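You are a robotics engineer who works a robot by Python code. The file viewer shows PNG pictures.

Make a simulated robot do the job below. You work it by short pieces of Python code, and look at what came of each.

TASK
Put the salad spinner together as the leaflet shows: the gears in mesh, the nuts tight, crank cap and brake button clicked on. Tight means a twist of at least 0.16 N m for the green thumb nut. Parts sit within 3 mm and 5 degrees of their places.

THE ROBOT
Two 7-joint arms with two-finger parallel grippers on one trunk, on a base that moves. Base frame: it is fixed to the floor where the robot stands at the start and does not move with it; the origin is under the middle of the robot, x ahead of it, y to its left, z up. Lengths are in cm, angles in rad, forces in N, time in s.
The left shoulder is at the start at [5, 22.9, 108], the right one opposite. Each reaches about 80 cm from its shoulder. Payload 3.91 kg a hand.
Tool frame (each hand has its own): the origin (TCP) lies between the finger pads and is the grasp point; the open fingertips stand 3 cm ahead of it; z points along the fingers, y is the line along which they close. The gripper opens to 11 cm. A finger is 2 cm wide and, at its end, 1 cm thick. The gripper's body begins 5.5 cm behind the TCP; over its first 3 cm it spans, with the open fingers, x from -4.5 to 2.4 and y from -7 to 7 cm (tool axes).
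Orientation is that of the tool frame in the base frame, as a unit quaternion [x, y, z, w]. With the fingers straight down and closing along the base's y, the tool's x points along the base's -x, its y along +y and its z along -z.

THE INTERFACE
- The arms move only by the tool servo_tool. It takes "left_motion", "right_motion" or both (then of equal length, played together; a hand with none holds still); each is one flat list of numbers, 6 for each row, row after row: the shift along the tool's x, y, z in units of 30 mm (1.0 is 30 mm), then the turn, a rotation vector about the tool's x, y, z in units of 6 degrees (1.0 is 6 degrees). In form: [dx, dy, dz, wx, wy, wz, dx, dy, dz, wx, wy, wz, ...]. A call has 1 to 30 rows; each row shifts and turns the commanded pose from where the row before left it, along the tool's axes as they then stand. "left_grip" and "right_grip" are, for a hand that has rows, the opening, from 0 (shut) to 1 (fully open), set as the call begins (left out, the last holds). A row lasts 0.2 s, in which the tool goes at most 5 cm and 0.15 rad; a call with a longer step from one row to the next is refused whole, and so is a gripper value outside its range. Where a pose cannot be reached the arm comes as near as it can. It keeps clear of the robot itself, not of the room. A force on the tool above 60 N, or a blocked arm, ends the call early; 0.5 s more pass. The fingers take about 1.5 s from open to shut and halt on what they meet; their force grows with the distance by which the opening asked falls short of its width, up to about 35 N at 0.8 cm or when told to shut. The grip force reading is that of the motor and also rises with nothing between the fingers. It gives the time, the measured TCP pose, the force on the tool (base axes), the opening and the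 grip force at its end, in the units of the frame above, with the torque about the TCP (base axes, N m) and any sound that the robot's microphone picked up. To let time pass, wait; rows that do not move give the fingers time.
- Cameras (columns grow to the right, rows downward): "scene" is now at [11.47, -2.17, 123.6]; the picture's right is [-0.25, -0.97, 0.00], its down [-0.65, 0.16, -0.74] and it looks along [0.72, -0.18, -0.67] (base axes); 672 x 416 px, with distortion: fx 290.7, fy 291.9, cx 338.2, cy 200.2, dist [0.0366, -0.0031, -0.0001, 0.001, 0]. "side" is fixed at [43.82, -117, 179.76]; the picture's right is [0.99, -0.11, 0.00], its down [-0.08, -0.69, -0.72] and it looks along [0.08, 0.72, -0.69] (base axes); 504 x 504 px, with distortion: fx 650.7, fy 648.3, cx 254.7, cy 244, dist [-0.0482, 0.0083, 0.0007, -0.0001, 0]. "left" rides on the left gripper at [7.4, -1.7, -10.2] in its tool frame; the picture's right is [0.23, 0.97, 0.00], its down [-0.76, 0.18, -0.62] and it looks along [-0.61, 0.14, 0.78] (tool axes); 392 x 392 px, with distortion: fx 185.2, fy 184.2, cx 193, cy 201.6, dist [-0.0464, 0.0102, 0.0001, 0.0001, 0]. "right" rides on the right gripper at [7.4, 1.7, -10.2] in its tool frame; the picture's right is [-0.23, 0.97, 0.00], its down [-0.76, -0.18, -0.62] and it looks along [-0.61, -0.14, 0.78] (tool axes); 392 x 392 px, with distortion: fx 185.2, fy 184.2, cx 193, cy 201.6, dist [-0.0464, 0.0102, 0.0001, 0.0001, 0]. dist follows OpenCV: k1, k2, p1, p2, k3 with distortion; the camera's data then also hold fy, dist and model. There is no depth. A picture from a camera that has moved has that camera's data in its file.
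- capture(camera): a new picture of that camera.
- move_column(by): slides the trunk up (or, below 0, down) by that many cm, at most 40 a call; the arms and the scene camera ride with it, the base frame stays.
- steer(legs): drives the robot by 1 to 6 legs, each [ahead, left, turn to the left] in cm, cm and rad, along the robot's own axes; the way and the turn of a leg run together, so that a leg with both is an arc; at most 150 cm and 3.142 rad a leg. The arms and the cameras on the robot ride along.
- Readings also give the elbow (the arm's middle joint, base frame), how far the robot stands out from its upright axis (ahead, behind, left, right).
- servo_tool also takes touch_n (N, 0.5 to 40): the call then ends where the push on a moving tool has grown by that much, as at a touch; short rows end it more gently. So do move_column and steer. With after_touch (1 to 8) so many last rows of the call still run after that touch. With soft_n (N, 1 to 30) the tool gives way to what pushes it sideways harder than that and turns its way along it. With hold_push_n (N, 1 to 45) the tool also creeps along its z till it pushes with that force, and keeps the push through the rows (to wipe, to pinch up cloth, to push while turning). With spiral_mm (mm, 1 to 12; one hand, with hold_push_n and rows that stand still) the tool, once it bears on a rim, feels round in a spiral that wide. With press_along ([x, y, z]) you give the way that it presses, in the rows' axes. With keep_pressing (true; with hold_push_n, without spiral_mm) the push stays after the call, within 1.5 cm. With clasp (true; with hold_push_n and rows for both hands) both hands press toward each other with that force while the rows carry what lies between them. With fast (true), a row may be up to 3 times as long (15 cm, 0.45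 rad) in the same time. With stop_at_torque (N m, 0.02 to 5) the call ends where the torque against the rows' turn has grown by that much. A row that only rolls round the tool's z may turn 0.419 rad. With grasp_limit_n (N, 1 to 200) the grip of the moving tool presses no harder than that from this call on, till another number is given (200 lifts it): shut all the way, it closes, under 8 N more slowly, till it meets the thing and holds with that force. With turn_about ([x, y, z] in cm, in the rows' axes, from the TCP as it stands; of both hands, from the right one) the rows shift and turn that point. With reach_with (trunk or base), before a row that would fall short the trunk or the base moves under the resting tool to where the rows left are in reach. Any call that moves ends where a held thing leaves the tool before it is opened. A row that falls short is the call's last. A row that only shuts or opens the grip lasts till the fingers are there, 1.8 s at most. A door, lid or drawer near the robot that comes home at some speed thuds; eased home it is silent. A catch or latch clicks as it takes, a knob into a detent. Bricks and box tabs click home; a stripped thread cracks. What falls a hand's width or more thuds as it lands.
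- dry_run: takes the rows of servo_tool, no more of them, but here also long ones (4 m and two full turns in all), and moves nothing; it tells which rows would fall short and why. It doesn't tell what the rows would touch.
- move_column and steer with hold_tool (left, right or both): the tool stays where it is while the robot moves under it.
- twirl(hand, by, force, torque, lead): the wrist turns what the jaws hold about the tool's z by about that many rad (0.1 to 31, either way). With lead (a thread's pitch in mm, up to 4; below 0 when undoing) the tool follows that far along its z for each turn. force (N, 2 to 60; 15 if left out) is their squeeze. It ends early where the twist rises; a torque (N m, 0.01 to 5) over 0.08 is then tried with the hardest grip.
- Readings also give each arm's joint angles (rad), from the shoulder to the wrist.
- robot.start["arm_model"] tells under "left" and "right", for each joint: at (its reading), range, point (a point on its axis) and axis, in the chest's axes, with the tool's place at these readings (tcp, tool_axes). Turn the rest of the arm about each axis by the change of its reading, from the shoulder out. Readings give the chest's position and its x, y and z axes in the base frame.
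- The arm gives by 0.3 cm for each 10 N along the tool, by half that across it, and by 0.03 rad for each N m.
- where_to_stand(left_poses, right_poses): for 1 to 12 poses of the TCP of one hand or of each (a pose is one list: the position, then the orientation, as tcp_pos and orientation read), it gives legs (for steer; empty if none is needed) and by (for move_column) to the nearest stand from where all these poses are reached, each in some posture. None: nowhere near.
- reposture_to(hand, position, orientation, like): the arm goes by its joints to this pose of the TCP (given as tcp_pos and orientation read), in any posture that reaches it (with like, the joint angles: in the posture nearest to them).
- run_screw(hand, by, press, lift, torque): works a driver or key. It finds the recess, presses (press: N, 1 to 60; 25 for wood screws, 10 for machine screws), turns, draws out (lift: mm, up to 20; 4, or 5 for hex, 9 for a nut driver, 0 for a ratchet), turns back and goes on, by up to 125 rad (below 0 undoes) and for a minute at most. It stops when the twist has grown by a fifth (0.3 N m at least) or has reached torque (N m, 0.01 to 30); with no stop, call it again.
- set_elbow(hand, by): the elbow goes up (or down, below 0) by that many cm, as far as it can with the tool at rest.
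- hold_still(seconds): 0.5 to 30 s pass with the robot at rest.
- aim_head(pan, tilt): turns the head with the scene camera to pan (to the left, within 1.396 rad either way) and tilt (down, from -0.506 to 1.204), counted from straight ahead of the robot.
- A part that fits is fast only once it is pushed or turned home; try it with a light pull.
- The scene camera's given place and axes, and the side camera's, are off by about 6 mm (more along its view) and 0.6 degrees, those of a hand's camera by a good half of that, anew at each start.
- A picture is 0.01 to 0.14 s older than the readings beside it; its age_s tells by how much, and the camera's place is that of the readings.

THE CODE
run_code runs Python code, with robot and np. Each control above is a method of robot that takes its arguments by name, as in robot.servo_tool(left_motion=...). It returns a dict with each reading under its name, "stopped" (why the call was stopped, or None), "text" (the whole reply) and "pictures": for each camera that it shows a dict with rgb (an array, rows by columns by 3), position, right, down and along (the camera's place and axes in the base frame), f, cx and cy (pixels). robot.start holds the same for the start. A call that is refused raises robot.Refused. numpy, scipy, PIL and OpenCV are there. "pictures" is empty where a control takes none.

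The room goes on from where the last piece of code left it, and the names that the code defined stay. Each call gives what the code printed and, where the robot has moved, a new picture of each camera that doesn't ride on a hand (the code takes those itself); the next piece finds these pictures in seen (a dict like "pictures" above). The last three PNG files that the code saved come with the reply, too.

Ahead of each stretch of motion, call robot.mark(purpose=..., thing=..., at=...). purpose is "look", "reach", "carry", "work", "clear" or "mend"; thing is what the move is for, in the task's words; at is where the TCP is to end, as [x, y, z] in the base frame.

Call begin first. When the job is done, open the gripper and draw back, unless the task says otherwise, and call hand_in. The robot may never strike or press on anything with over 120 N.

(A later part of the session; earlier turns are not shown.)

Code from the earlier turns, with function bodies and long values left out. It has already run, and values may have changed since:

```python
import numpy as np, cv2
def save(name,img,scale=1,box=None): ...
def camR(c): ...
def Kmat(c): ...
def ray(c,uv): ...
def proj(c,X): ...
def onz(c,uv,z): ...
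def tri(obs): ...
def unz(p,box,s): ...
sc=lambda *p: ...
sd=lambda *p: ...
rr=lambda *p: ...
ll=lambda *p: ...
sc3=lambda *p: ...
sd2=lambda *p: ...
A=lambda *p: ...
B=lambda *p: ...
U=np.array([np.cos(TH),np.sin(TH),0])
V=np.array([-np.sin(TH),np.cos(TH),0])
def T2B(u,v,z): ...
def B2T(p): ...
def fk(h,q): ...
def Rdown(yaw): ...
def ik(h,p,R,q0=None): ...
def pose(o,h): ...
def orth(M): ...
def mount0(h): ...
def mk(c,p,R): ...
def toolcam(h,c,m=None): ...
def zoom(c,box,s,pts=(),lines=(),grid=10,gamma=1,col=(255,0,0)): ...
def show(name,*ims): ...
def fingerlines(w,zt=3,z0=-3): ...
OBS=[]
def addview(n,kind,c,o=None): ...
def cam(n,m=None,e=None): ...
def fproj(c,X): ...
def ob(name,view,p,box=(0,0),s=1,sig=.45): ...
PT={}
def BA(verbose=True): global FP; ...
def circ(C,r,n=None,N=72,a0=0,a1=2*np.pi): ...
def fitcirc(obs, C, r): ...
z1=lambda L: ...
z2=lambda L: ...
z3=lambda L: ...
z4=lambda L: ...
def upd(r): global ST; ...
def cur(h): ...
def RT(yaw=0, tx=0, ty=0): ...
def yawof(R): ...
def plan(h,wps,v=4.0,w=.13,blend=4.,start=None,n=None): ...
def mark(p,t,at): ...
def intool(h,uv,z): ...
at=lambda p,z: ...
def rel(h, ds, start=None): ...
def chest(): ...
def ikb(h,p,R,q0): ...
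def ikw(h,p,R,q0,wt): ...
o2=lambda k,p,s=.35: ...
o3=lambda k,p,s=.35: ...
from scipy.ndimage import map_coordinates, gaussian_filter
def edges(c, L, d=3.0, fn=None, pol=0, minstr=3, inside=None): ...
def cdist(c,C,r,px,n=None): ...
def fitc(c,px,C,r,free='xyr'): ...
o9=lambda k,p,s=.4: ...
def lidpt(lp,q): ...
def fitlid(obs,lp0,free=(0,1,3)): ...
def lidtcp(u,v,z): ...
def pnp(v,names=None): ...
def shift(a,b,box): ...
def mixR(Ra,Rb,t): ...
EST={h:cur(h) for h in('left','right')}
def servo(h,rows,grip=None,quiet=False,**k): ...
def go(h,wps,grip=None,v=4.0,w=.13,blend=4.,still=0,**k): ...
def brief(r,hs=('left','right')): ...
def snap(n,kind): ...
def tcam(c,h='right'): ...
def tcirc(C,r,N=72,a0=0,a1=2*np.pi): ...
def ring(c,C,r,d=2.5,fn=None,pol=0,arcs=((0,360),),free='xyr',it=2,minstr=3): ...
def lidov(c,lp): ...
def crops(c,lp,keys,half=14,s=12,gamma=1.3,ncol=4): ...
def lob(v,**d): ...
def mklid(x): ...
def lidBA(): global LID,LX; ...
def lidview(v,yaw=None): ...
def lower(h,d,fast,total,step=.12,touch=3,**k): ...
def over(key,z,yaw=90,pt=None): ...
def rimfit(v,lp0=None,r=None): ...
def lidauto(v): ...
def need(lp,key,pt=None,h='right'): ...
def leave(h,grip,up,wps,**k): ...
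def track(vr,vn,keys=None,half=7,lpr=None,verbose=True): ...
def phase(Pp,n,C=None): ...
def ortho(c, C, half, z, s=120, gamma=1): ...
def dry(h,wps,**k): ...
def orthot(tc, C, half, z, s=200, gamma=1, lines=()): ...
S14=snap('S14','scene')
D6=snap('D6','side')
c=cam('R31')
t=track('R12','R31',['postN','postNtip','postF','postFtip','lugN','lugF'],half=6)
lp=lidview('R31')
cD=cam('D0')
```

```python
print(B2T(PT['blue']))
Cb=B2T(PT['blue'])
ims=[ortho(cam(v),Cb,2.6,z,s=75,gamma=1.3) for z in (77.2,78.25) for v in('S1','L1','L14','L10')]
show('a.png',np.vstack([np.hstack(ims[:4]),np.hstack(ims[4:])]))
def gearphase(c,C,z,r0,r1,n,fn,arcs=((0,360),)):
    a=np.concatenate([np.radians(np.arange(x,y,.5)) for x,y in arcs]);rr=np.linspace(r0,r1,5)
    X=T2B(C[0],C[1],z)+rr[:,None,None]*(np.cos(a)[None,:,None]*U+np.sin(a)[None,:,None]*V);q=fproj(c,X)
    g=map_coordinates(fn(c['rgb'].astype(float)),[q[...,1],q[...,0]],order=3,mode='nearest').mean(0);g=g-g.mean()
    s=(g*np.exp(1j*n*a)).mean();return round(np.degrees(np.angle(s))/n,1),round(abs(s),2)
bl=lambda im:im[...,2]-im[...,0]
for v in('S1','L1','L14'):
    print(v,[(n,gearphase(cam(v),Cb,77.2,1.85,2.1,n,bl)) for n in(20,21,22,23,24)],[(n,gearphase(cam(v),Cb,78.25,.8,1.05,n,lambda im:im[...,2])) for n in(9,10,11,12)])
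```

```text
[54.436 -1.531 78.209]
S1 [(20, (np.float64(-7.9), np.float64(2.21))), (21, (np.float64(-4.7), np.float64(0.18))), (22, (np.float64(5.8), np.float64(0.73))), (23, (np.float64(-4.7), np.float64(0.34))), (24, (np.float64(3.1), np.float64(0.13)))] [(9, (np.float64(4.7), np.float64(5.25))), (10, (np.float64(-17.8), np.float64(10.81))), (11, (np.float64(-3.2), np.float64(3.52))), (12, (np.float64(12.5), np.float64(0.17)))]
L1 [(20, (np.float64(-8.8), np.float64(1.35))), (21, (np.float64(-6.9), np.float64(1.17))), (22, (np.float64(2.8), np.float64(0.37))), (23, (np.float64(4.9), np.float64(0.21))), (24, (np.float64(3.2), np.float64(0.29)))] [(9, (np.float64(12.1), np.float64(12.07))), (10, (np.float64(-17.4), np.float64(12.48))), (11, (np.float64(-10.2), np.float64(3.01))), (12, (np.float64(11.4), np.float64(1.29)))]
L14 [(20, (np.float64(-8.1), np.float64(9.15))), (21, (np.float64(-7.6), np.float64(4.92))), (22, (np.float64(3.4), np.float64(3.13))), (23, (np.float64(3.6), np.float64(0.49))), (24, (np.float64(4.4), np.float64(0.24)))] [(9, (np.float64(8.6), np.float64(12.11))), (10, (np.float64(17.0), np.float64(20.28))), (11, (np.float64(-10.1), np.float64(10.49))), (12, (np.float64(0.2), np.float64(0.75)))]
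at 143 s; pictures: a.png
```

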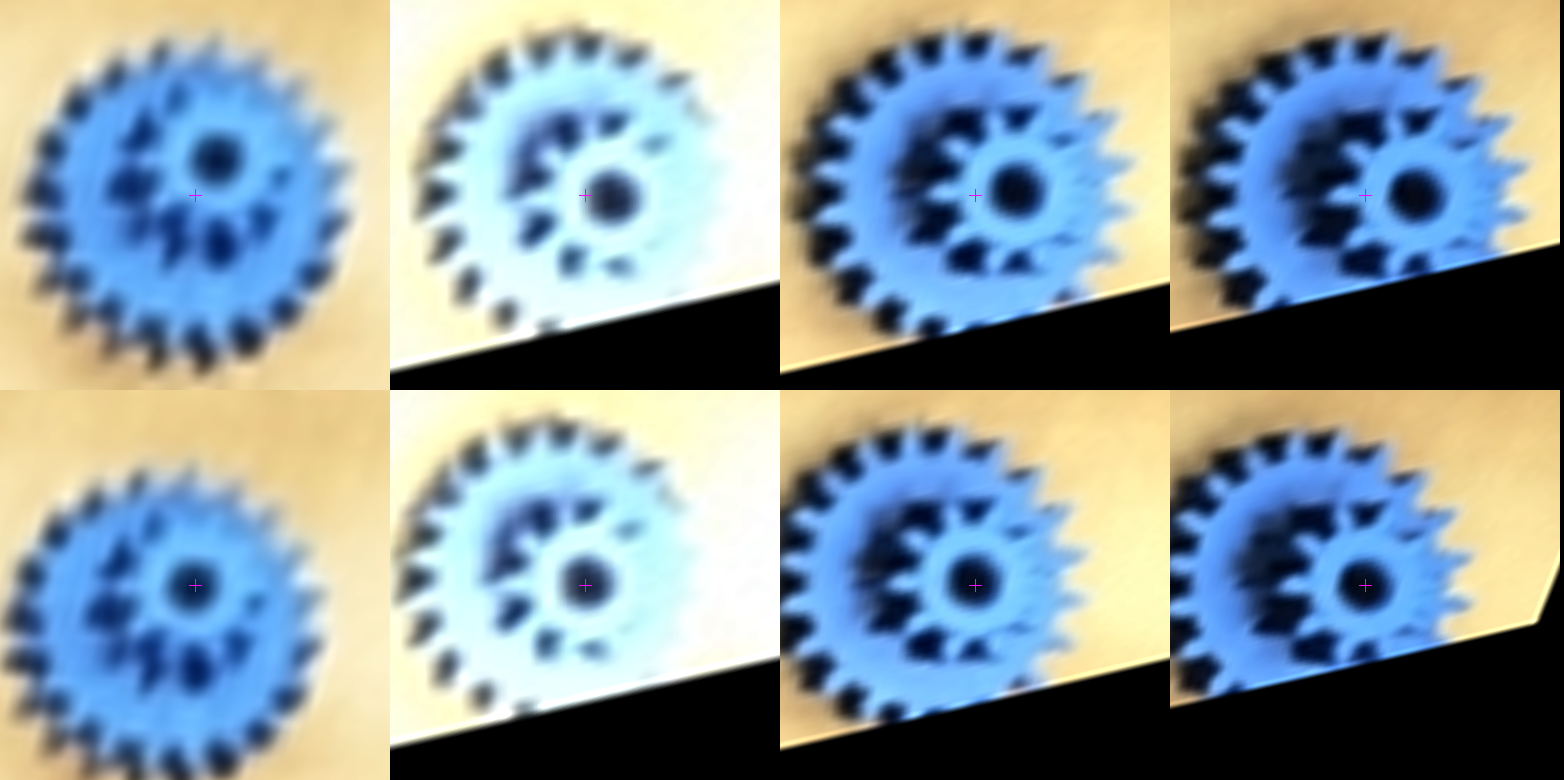

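```python
mark('reach','blue gear',T2B(54.43,-1.53,80.35))
r=go('right',[(T2B(58.5,3,96.5),RT(90)),(T2B(54.43,-1.53,92),RT(90)),(T2B(54.43,-1.53,83),RT(90))],blend=4,grip=3.0)
c=snap('R32','right')
Ch,rh,e,px=ring(c,PT['blue'],.36,d=4,fn=lambda im:im[...,2],pol=1);print(B2T(Ch),rh,e)
X,e=tri([(c,fproj(c,Ch))]+[(cam(v),u_) for k,v,u_,s in OBS if k=='blue' and v in('S1','L1')]);print(B2T(X),e)
Cb=B2T(Ch)
print(gearphase(c,Cb,77.2,1.85,2.1,20,bl,((180,360),)),gearphase(c,Cb,78.21,.8,1.05,10,lambda im:im[...,2]))
show('a.png',zoom(c,(155,125,230,200),9,grid=5,gamma=.9),ortho(c,Cb,2.6,77.2,s=100),ortho(c,Cb,2.6,78.21,s=100))
```

```text
right uvz [54.65 -1.61 82.89] yaw 90.5 zdir [-0.002 -0.003] F [-0.2 -0.3  0. ] T [ 0.   -0.03  0.  ] w 2.94 gf 0.0 q [ 1.35  0.84 -1.58  2.31  1.35 -1.55 -0.1 ]
  t 144.9 []
  est [54.5  -1.55 82.97] meas-pred [ 0.22 -0.08 -0.11]
[54.463 -1.307 78.209] 0.38708948048996145 0.23786562773999914
[54.423 -1.443 78.412] [[0.1, -0.4], [-0.2, -0.3], [0.0, -0.2]]
(np.float64(7.1), np.float64(8.56)) (np.float64(5.9), np.float64(1.2))
at 145 s; pictures: scene, side, a.png
```

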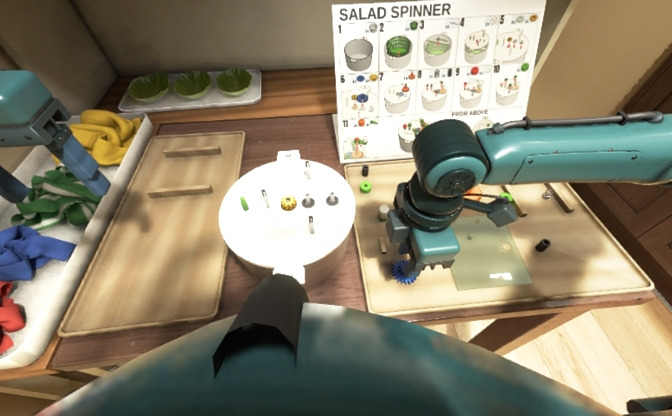

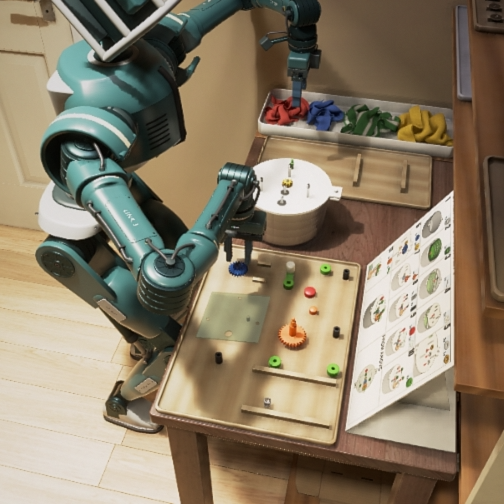

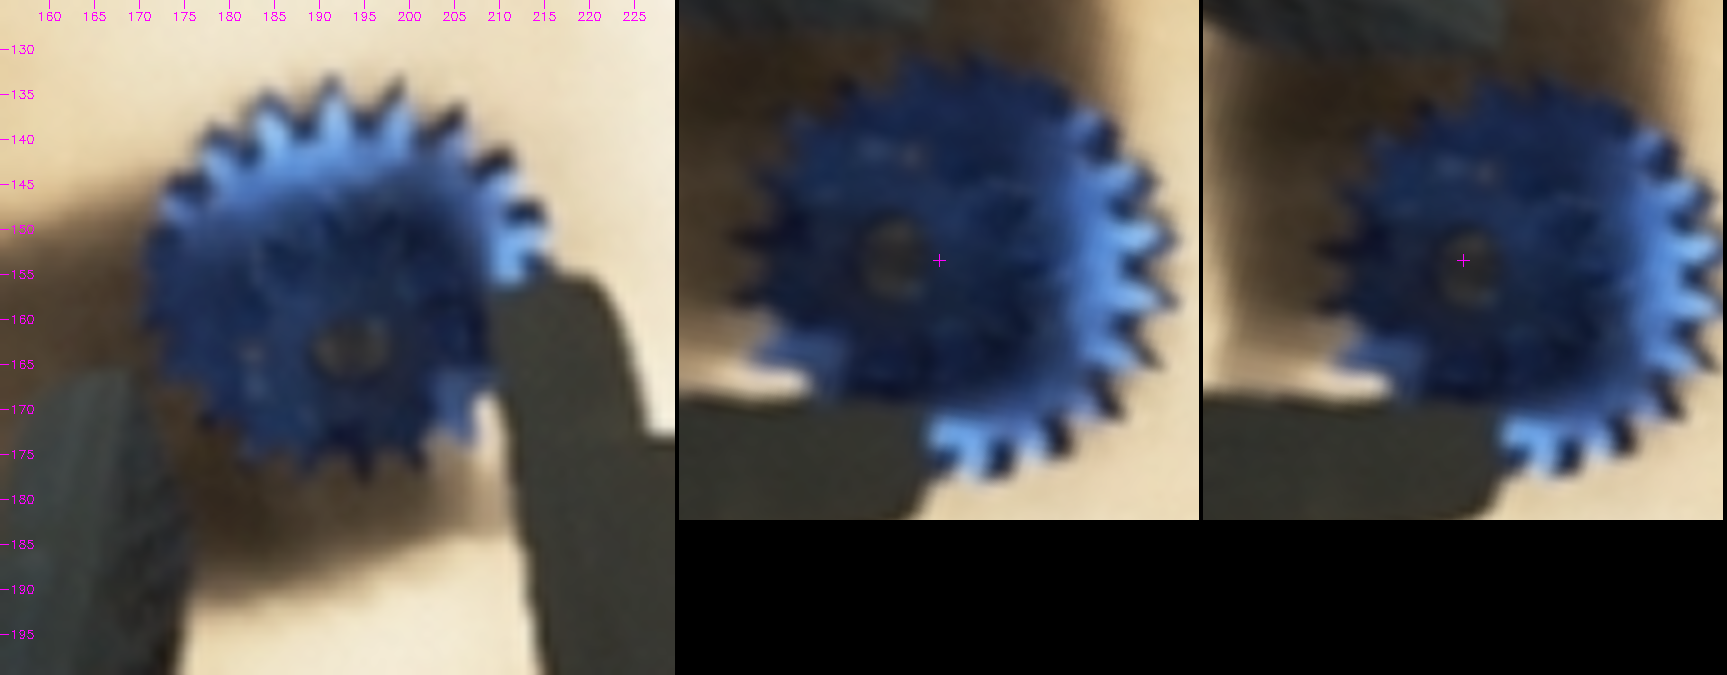

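```python
r=go('right',[(T2B(54.37,-1.38,80.42),RT(90))],v=.9)
r=servo('right',np.zeros((1,6)),grip=0,grasp_limit_n=15)
c=snap('R33','right');tc=tcam(c)
show('a.png',zoom(c,(155,135,230,210),9,grid=5,gamma=.7),orthot(tc,(0,0),2.6,3.2,s=100,gamma=.6),orthot(tc,(0,0),2.6,2.2,s=100,gamma=.6))
```

```text
right uvz [54.48 -1.53 80.42] yaw 90.5 zdir [-0.001 -0.004] F [ 0.2 -0.6  4.8] T [-0.07 -0.09  0.  ] w 2.93 gf 0.1 q [ 1.29  0.83 -1.61  2.29  1.26 -1.51 -0.1 ]
  t 146.0 []
  est [54.4  -1.42 80.42] meas-pred [ 0.11 -0.15  0.  ]
right uvz [54.48 -1.53 80.41] yaw 90.5 zdir [-0.001 -0.004] F [-0.9 -0.7  2.9] T [ 0.06  0.02 -0.02] w 2.13 gf 13.8 q [ 1.29  0.83 -1.61  2.29  1.26 -1.51 -0.1 ]
  t 147.1 []
  est [54.4  -1.42 80.42] meas-pred [ 0.08 -0.1  -0.01]
at 147 s; pictures: scene, side, a.png
```

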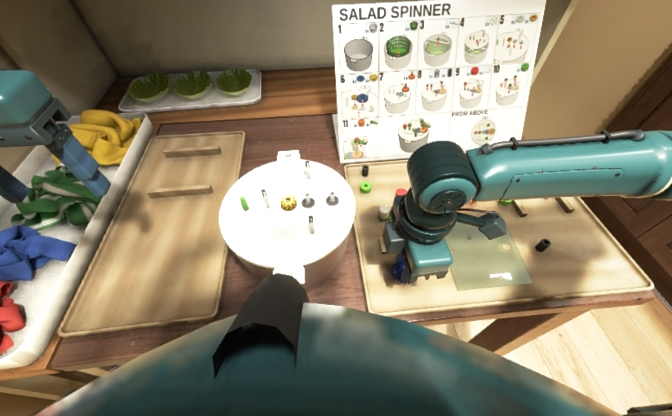

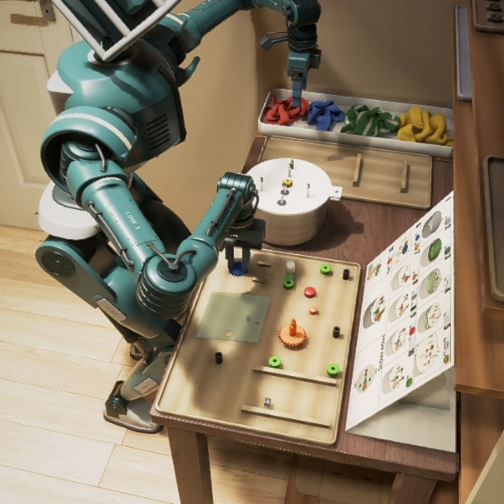

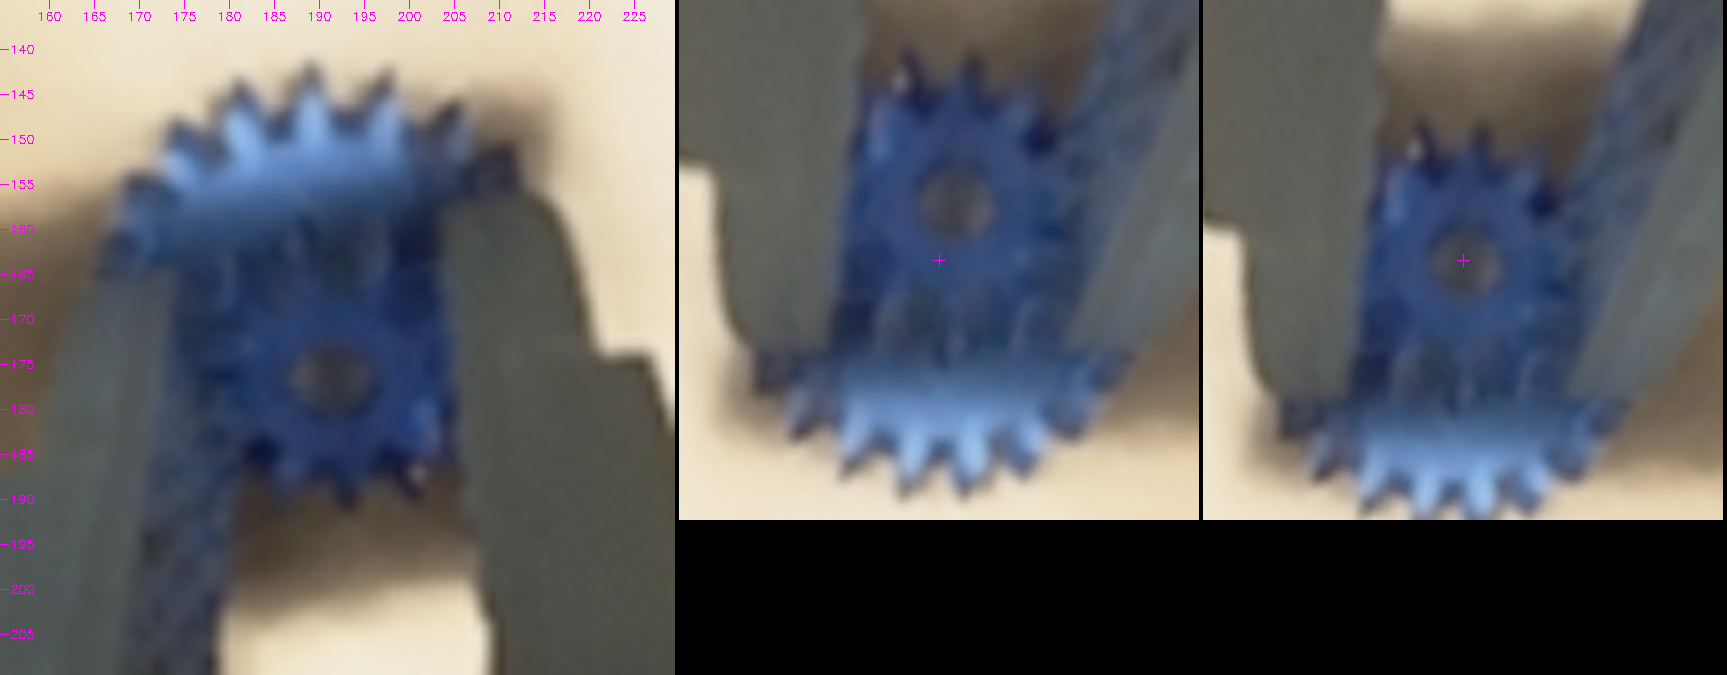

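```python
LP=np.array([61.83,16.2,88.05,-0.3])
part_t=np.array([.14,-.01,2.98])
mark('carry','blue gear',over('pinB',92.05)[0])
p=EST['right'][0]
wp=[(p+[0,0,8],RT(90)),(T2B(56,0,96.5),RT(90)),over('pinB',97),over('pinB',94.6)]
r=go('right',wp,blend=4)
c=snap('R34','right');tc=tcam(c)
show('a.png',crops(c,LP,['pinO','postN','postF','lugN','lugF'],half=17,s=12,ncol=3))
show('b.png',zoom(c,(155,135,230,210),9,grid=5,gamma=.7),orthot(tc,(0,0),2.6,2.98,s=100,gamma=.6),orthot(tc,(0,0),2.6,2.0,s=100,gamma=.6))
```

```text
right uvz [61.8  13.42 94.48] yaw 90.0 zdir [-0.004  0.001] F [-0.8  0.8  0.1] T [0.02 0.01 0.01] w 2.12 gf 14.2 q [ 1.62  0.28 -1.44  1.79  1.66 -1.7  -0.04]
  t 149.5 []
  est [61.8  13.39 94.56] meas-pred [-0.    0.04 -0.12]
at 150 s; pictures: scene, side, a.png, b.png
```

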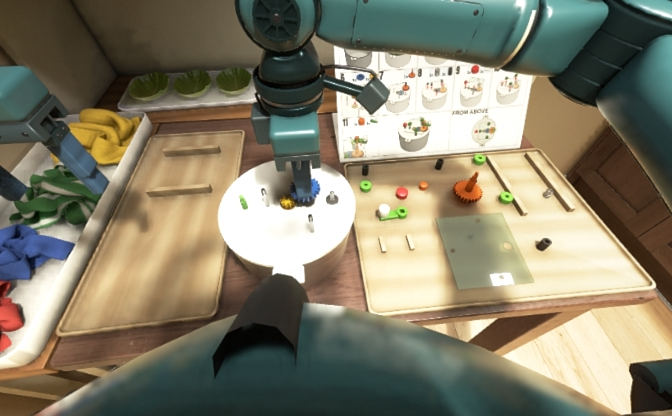

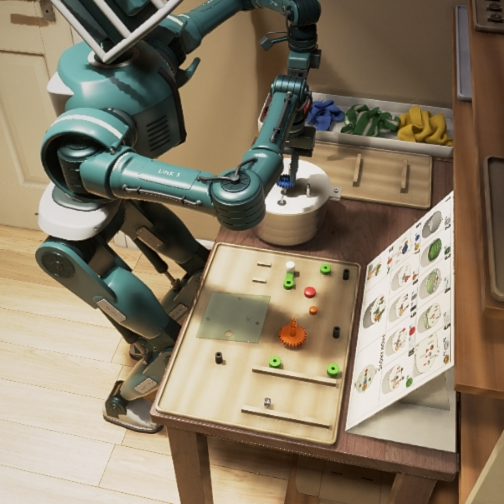

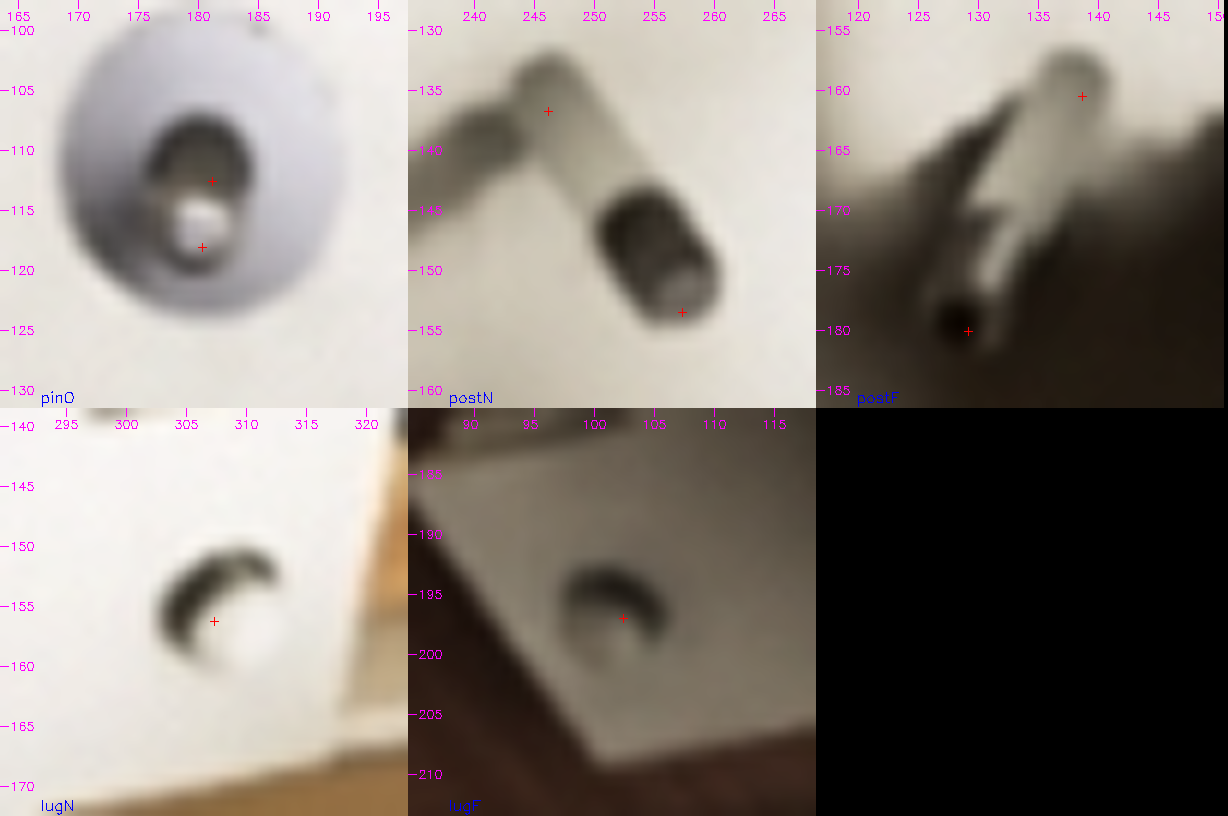

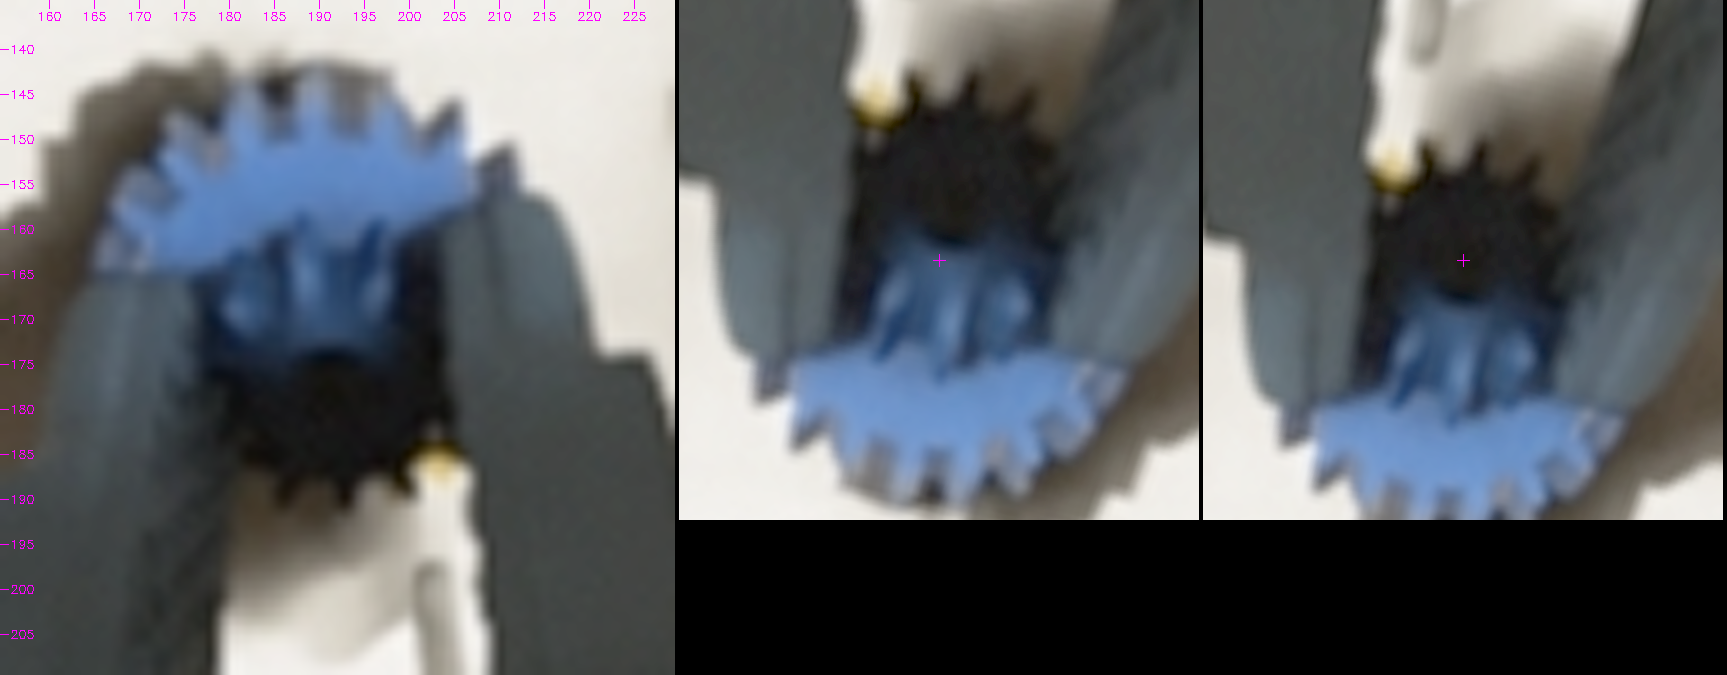

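```python
t=track('R17','R34',['postN','postNtip','postF','lugN','lugF'],half=6);lob('R34',**t);lob('R34',pinOtip=(179.9,116.6),postFtip=(128.2,179.3))
lp=lidview('R34');part_t=np.array([.14,-.025,3.8]);d=need(lp,'pinB')
r=lower('right',d,.6,2.75,step=.11,touch=3.5)
c=snap('R35','right');S15=snap('S15','scene')
show('b.png',zoom(c,(155,135,230,215),9,grid=5,gamma=.6),zoom(S15,(272,180,330,220),14,grid=5))
```

```text
postN [246.1 135.1] [ 1.8 -2.6] ncc 1.00
  postNtip [257.1 151.3] [ 2.  -3.1] ncc 0.99
  postF [137.6 159.3] [ 0.2 -2.5] ncc 0.90
  lugN [307.5 154.8] [ 1.5 -2.3] ncc 0.98
  lugF [101.7 196.6] [-0.1 -1.6] ncc 0.96
R34 lid [61.841 16.054 88.078 -0.12 ] err 0.21
part [61.82 13.25 90.76] need [ 0.011 -0.16  -2.686]
right uvz [61.92 13.29 92.01] yaw 90.0 zdir [-0.004  0.001] F [-0.2 -0.7  0.8] T [0.05 0.01 0.02] w 2.12 gf 13.9 q [ 1.58  0.29 -1.48  1.81  1.6  -1.66 -0.04]
  t 154.4 ["stopped in row 22 (right hand): the force on the tool changed by as much as was asked; the commanded pose now lies on the row's line, as far along as the tool got"]
  est [61.92 13.29 92.01] meas-pred [0.1  0.06 0.2 ]
  went down 2.55
at 154 s; pictures: scene, side, b.png
```

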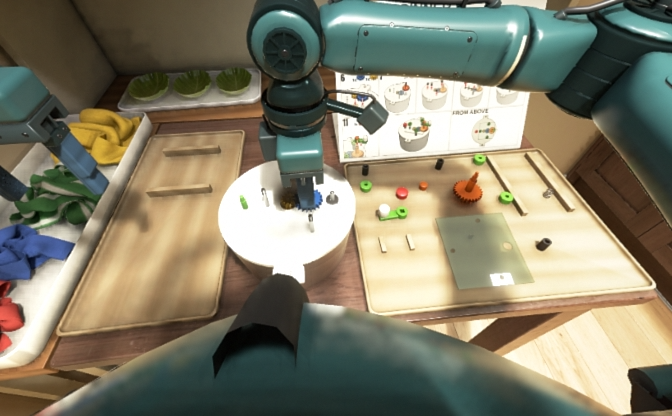

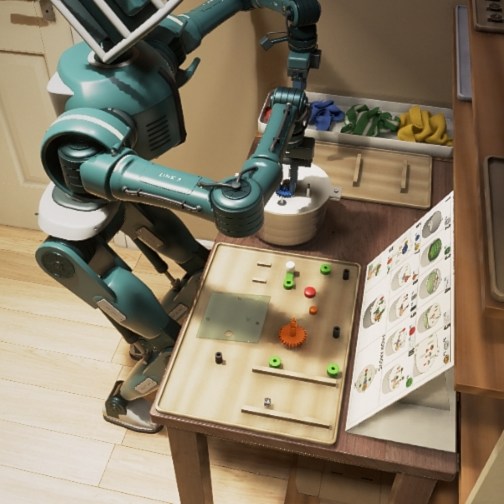

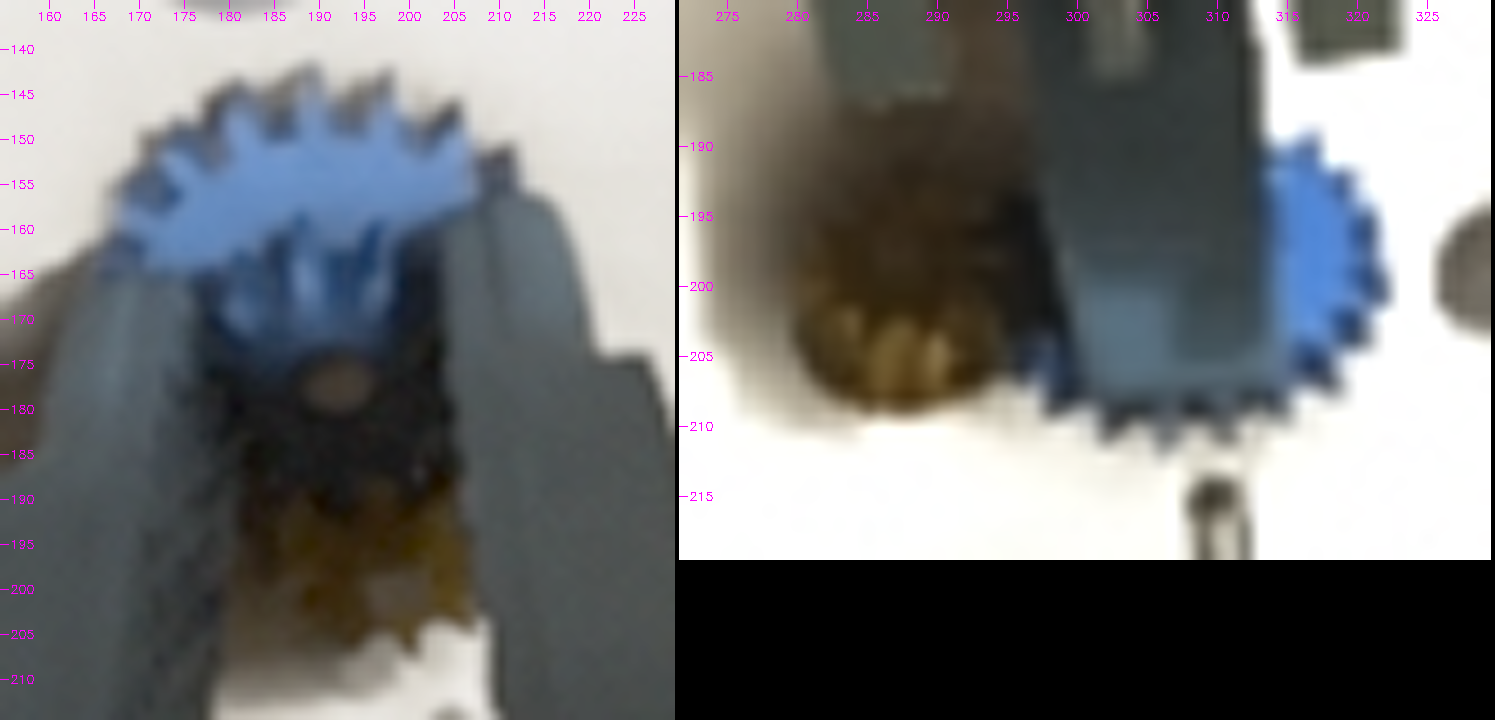

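```python
mark('clear','blue gear',EST['right'][0]+[0,0,4.5])
r=leave('right',2.9,4.5,[],v=2.5)
c=snap('R36','right');S16=snap('S16','scene')
t=track('R17','R36',['postN','postNtip','postF','lugN','lugF'],half=6,verbose=False);lob('R36',**t);lp=lidview('R36')
Cb=B2T(lidpt(lp,'pinB'))
show('a.png',zoom(c,(150,110,240,200),7,grid=10,gamma=.8),ortho(c,Cb+[0,1,0],3.4,lp[2]+1.03,s=90,gamma=.8),zoom(S16,(272,180,342,220),8,grid=5))
Co=B2T(PT['orangetip'])
ims=[ortho(cam(v),Co,3.2,z,s=60,gamma=g) for z in (77.9,78.4) for v,g in(('R9',2.5),('S1',1.5),('L1',2),('R3',1.5))]
show('b.png',np.vstack([np.hstack(ims[:4]),np.hstack(ims[4:])]))
show('c.png',zoom(cam('R9'),(165,22,197,62),20,grid=5,gamma=3),zoom(cam('L1'),(8,78,44,104),20,grid=5,gamma=2))
```

```text
right uvz [61.8  13.29 96.47] yaw 90.0 zdir [-0.003 -0.   ] F [-0.6  0.4 -0.1] T [ 0.01 -0.01 -0.01] w 2.92 gf 0.0 q [ 1.65  0.28 -1.41  1.78  1.69 -1.74 -0.04]
  t 156.0 []
  est [61.88 13.29 96.5 ] meas-pred [-0.12  0.   -0.04]
R36 lid [61.96  16.13  88.002 -0.226] err 0.17
at 156 s; pictures: scene, side, a.png, b.png, c.png
```

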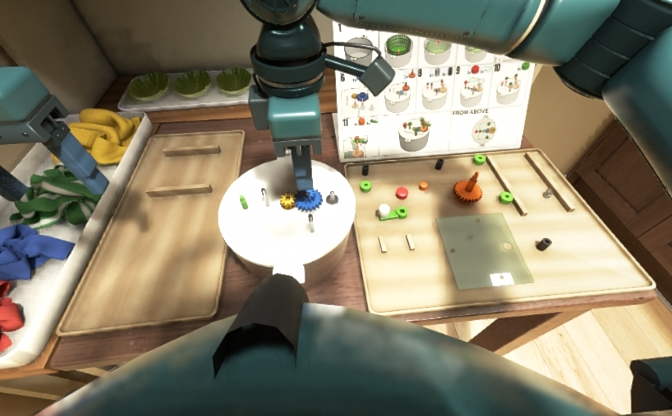

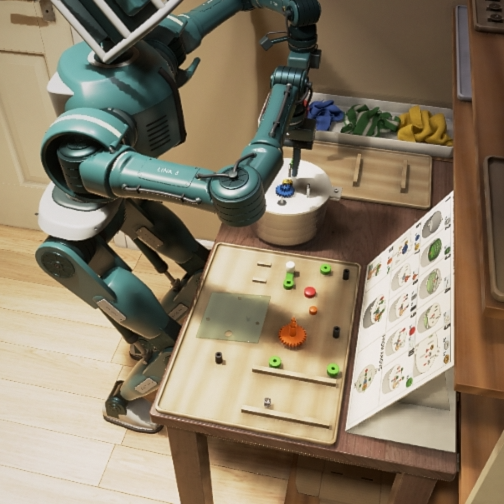

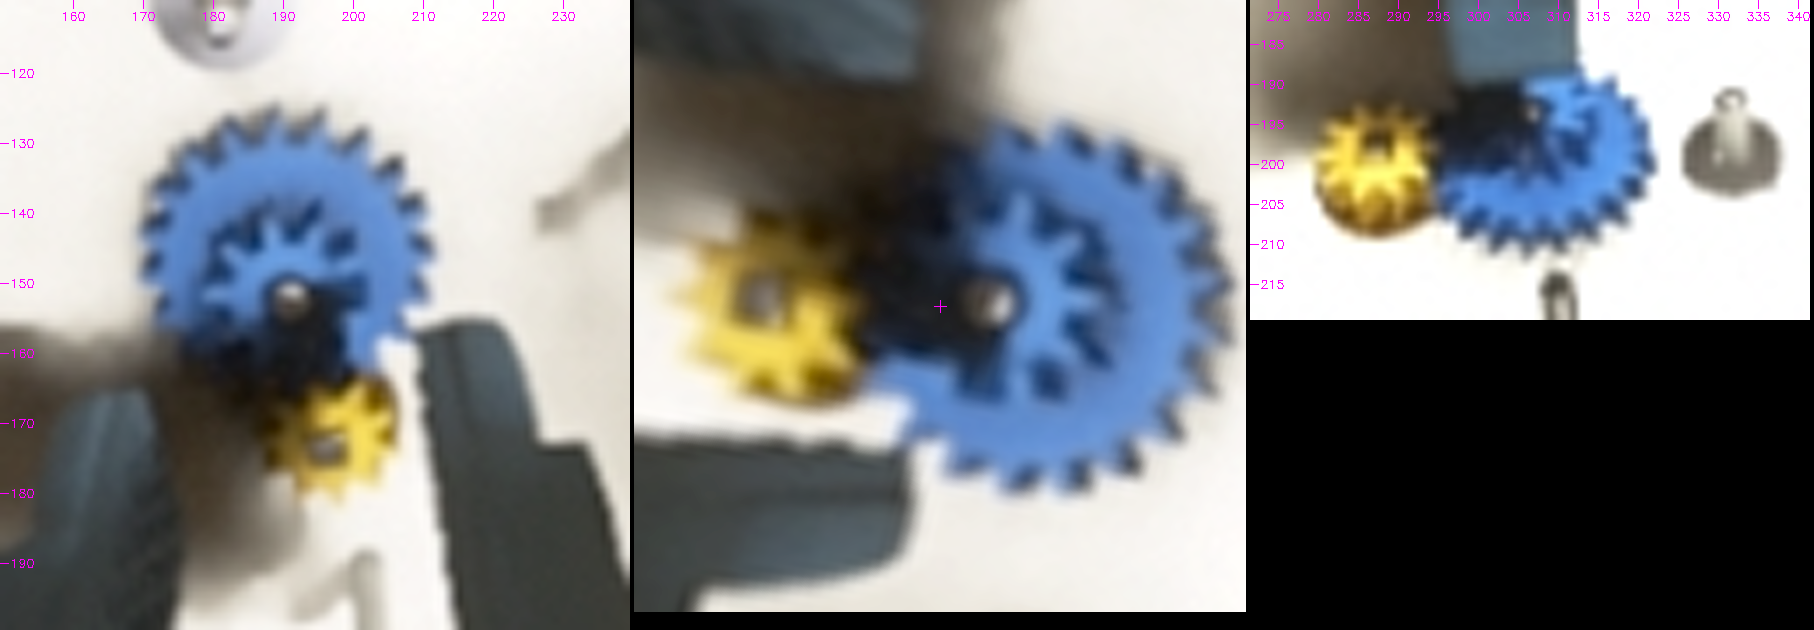

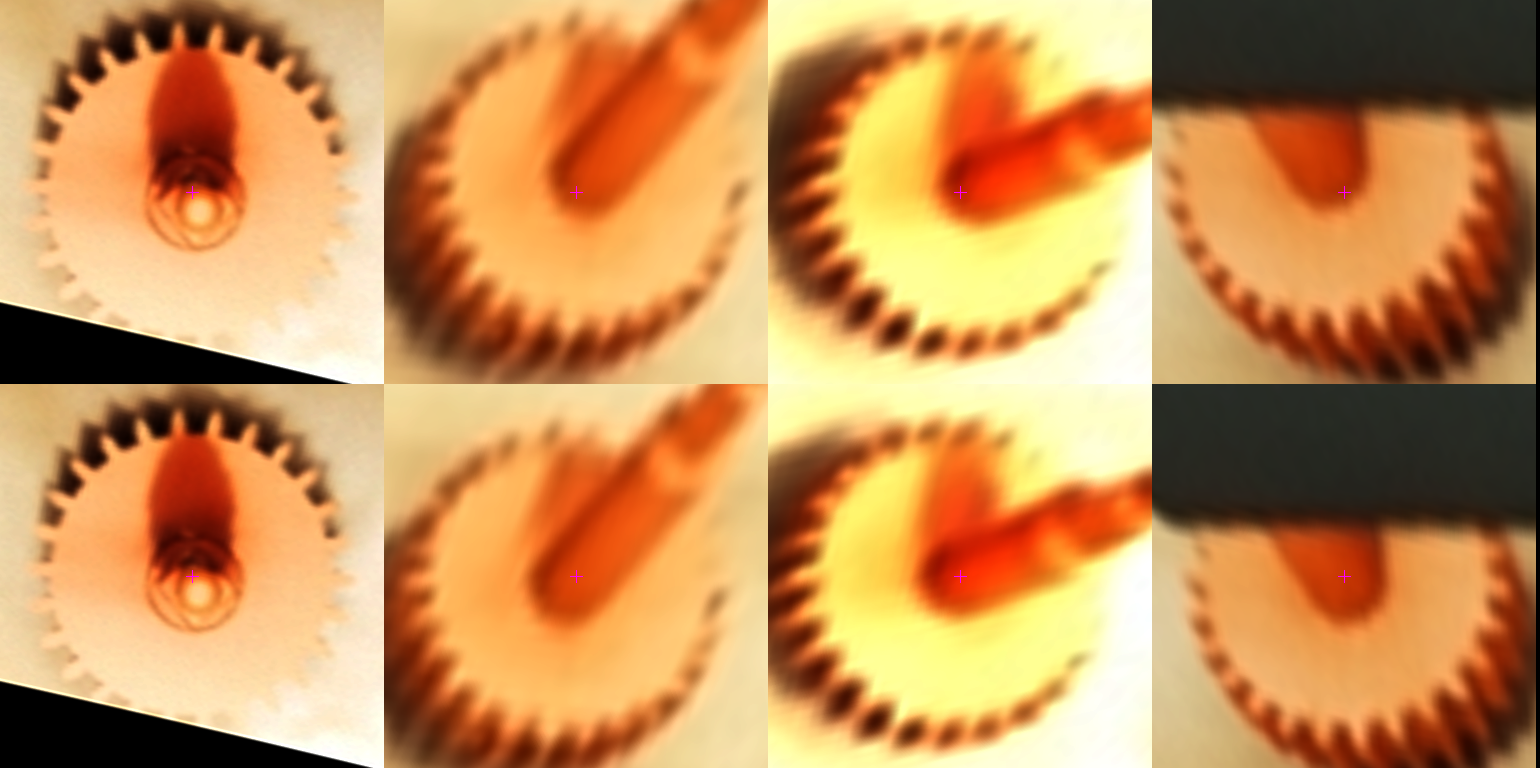

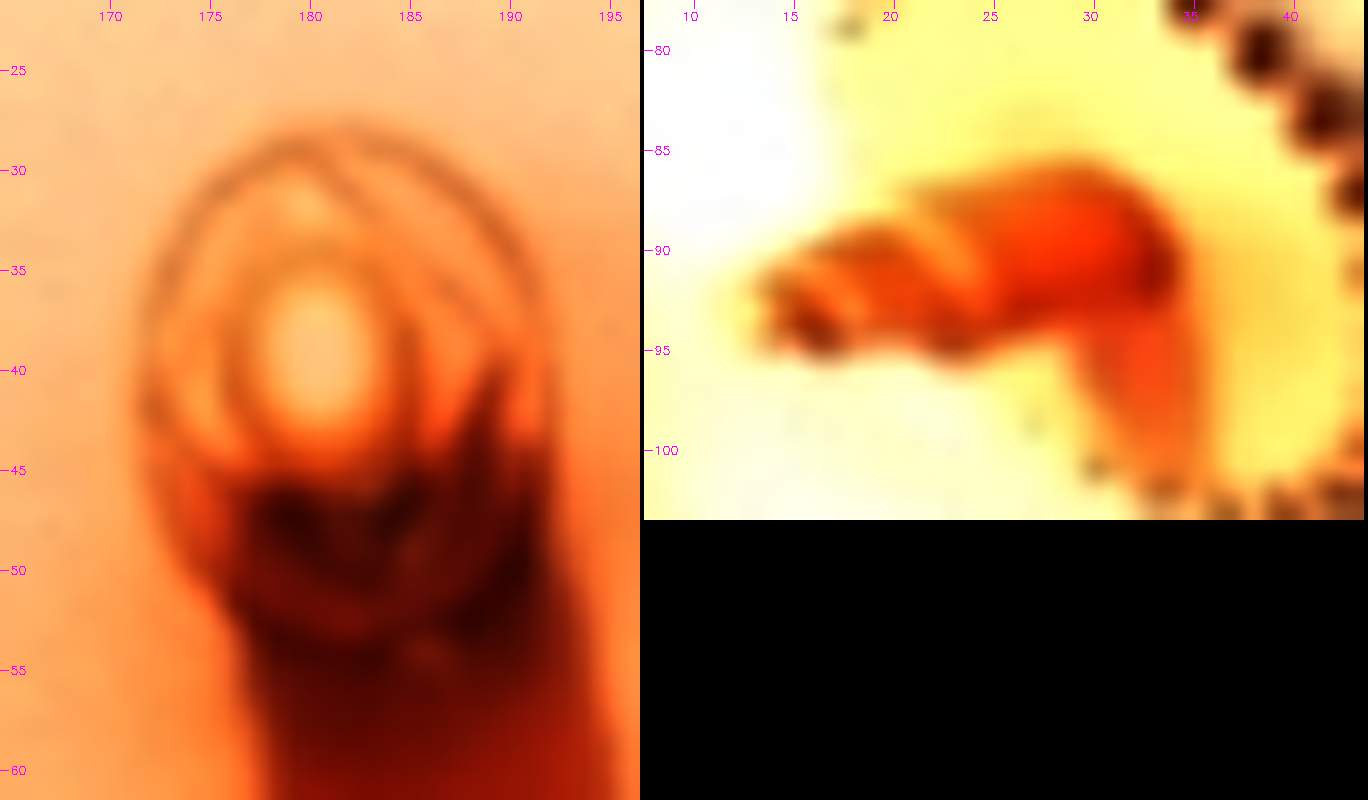

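```python
c=cam('R9')
Cg,rg,e,px=ring(c,T2B(69.33,-17.93,78.3),2.45,d=1.5,arcs=((-70,100),),fn=lambda im:im[...,0],pol=-1);print(B2T(Cg),rg,e)
Co=np.array([69.33,-17.95])
for n in (25,26,27,28,29): print(n,gearphase(c,Co,78.3,2.5,2.68,n,lambda im:im[...,0],((-70,80),)))
sq=B2T(onz(c,[(179.5,28.7),(190,39.5),(172,41)],82.3));print(sq)
for i,j in((0,1),(0,2)): d=sq[j]-sq[i];print(np.degrees(np.arctan2(d[1],d[0])),np.linalg.norm(d))
Cc=B2T(PT['crankhub']);print(Cc)
show('a.png',*[ortho(cam(v),Cc+[0,1.5,0],3.2,77.85,s=62,gamma=g) for v,g in(('S1',1.3),('L1',1.5),('R1',1.3),('R32',1))])
show('b.png',ortho(c,Co,1.0,82.3,s=300,gamma=3),ortho(cam('R32'),Cc,1.5,77.85,s=200),zoom(cam('R32'),(0,100,160,250),4))
```

```text
[ 69.371 -17.916  78.3  ] 2.3526684390092676 0.08389055562382414
25 (np.float64(5.1), np.float64(24.66))
26 (np.float64(5.3), np.float64(29.9))
27 (np.float64(5.5), np.float64(24.07))
28 (np.float64(6.0), np.float64(13.14))
29 (np.float64(-5.2), np.float64(4.94))
[[ 68.777 -17.868  82.3  ]
 [ 69.404 -17.382  82.3  ]
 [ 69.224 -18.463  82.3  ]]
37.7824320087824 0.7930419292560711
-53.138835053463396 0.7446665936067448
[66.047 -3.936 77.802]
at 156 s; pictures: a.png, b.png
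```

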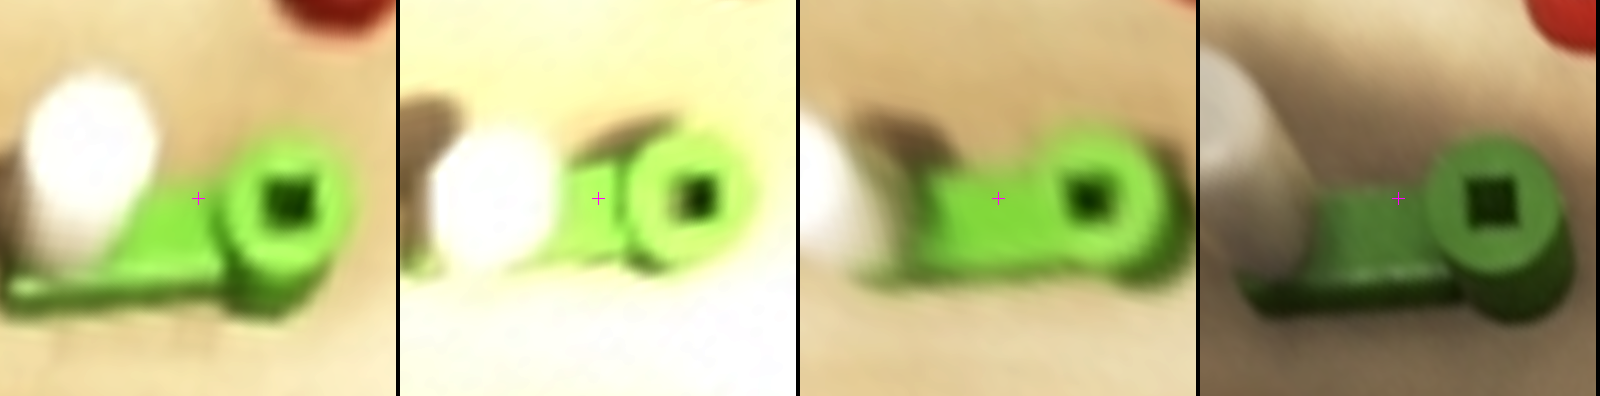

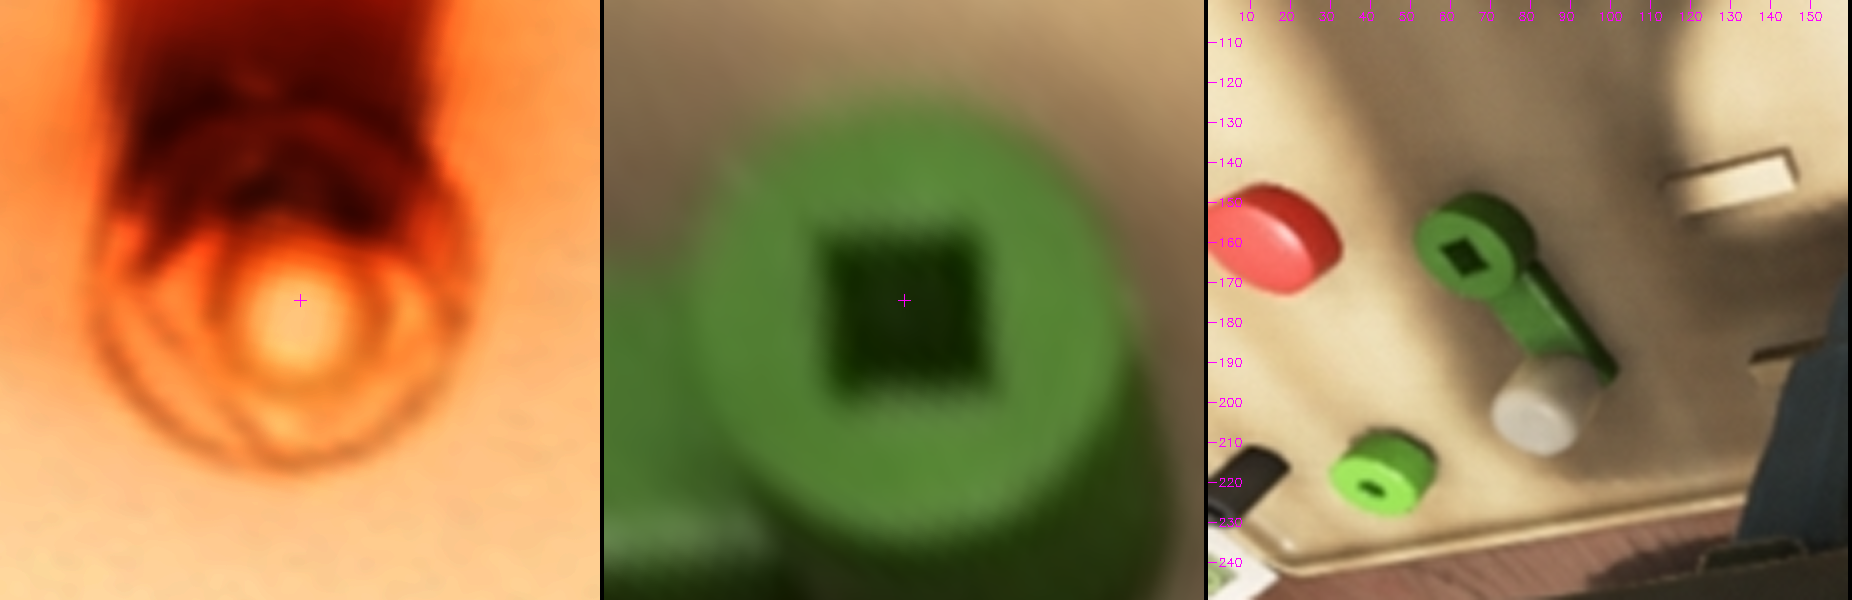

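```python
mark('reach','orange gear',T2B(69.35,-17.93,81.5))
r=go('right',[(T2B(63,3,96.5),RT(80)),(T2B(69.35,-17.93,92),RT(39)),(T2B(69.35,-17.93,83),RT(39))],blend=4,grip=2.8)
c=snap('R37','right')
show('a.png',zoom(c,(140,115,245,230),8,grid=10,gamma=1),ortho(c,(69.35,-17.93),3.2,78.3,s=130,gamma=1.2))
```

```text
right uvz [ 69.42 -17.95  83.1 ] yaw 39.1 zdir [0.004 0.002] F [0.3 0.8 0.6] T [ 0.01 -0.02  0.01] w 2.8 gf 0.0 q [ 1.36  1.05 -1.48  1.74  1.45 -1.49  0.01]
  t 158.8 []
  est [ 69.37 -17.94  83.03] meas-pred [ 0.07 -0.02  0.1 ]
at 159 s; pictures: scene, side, a.png
```

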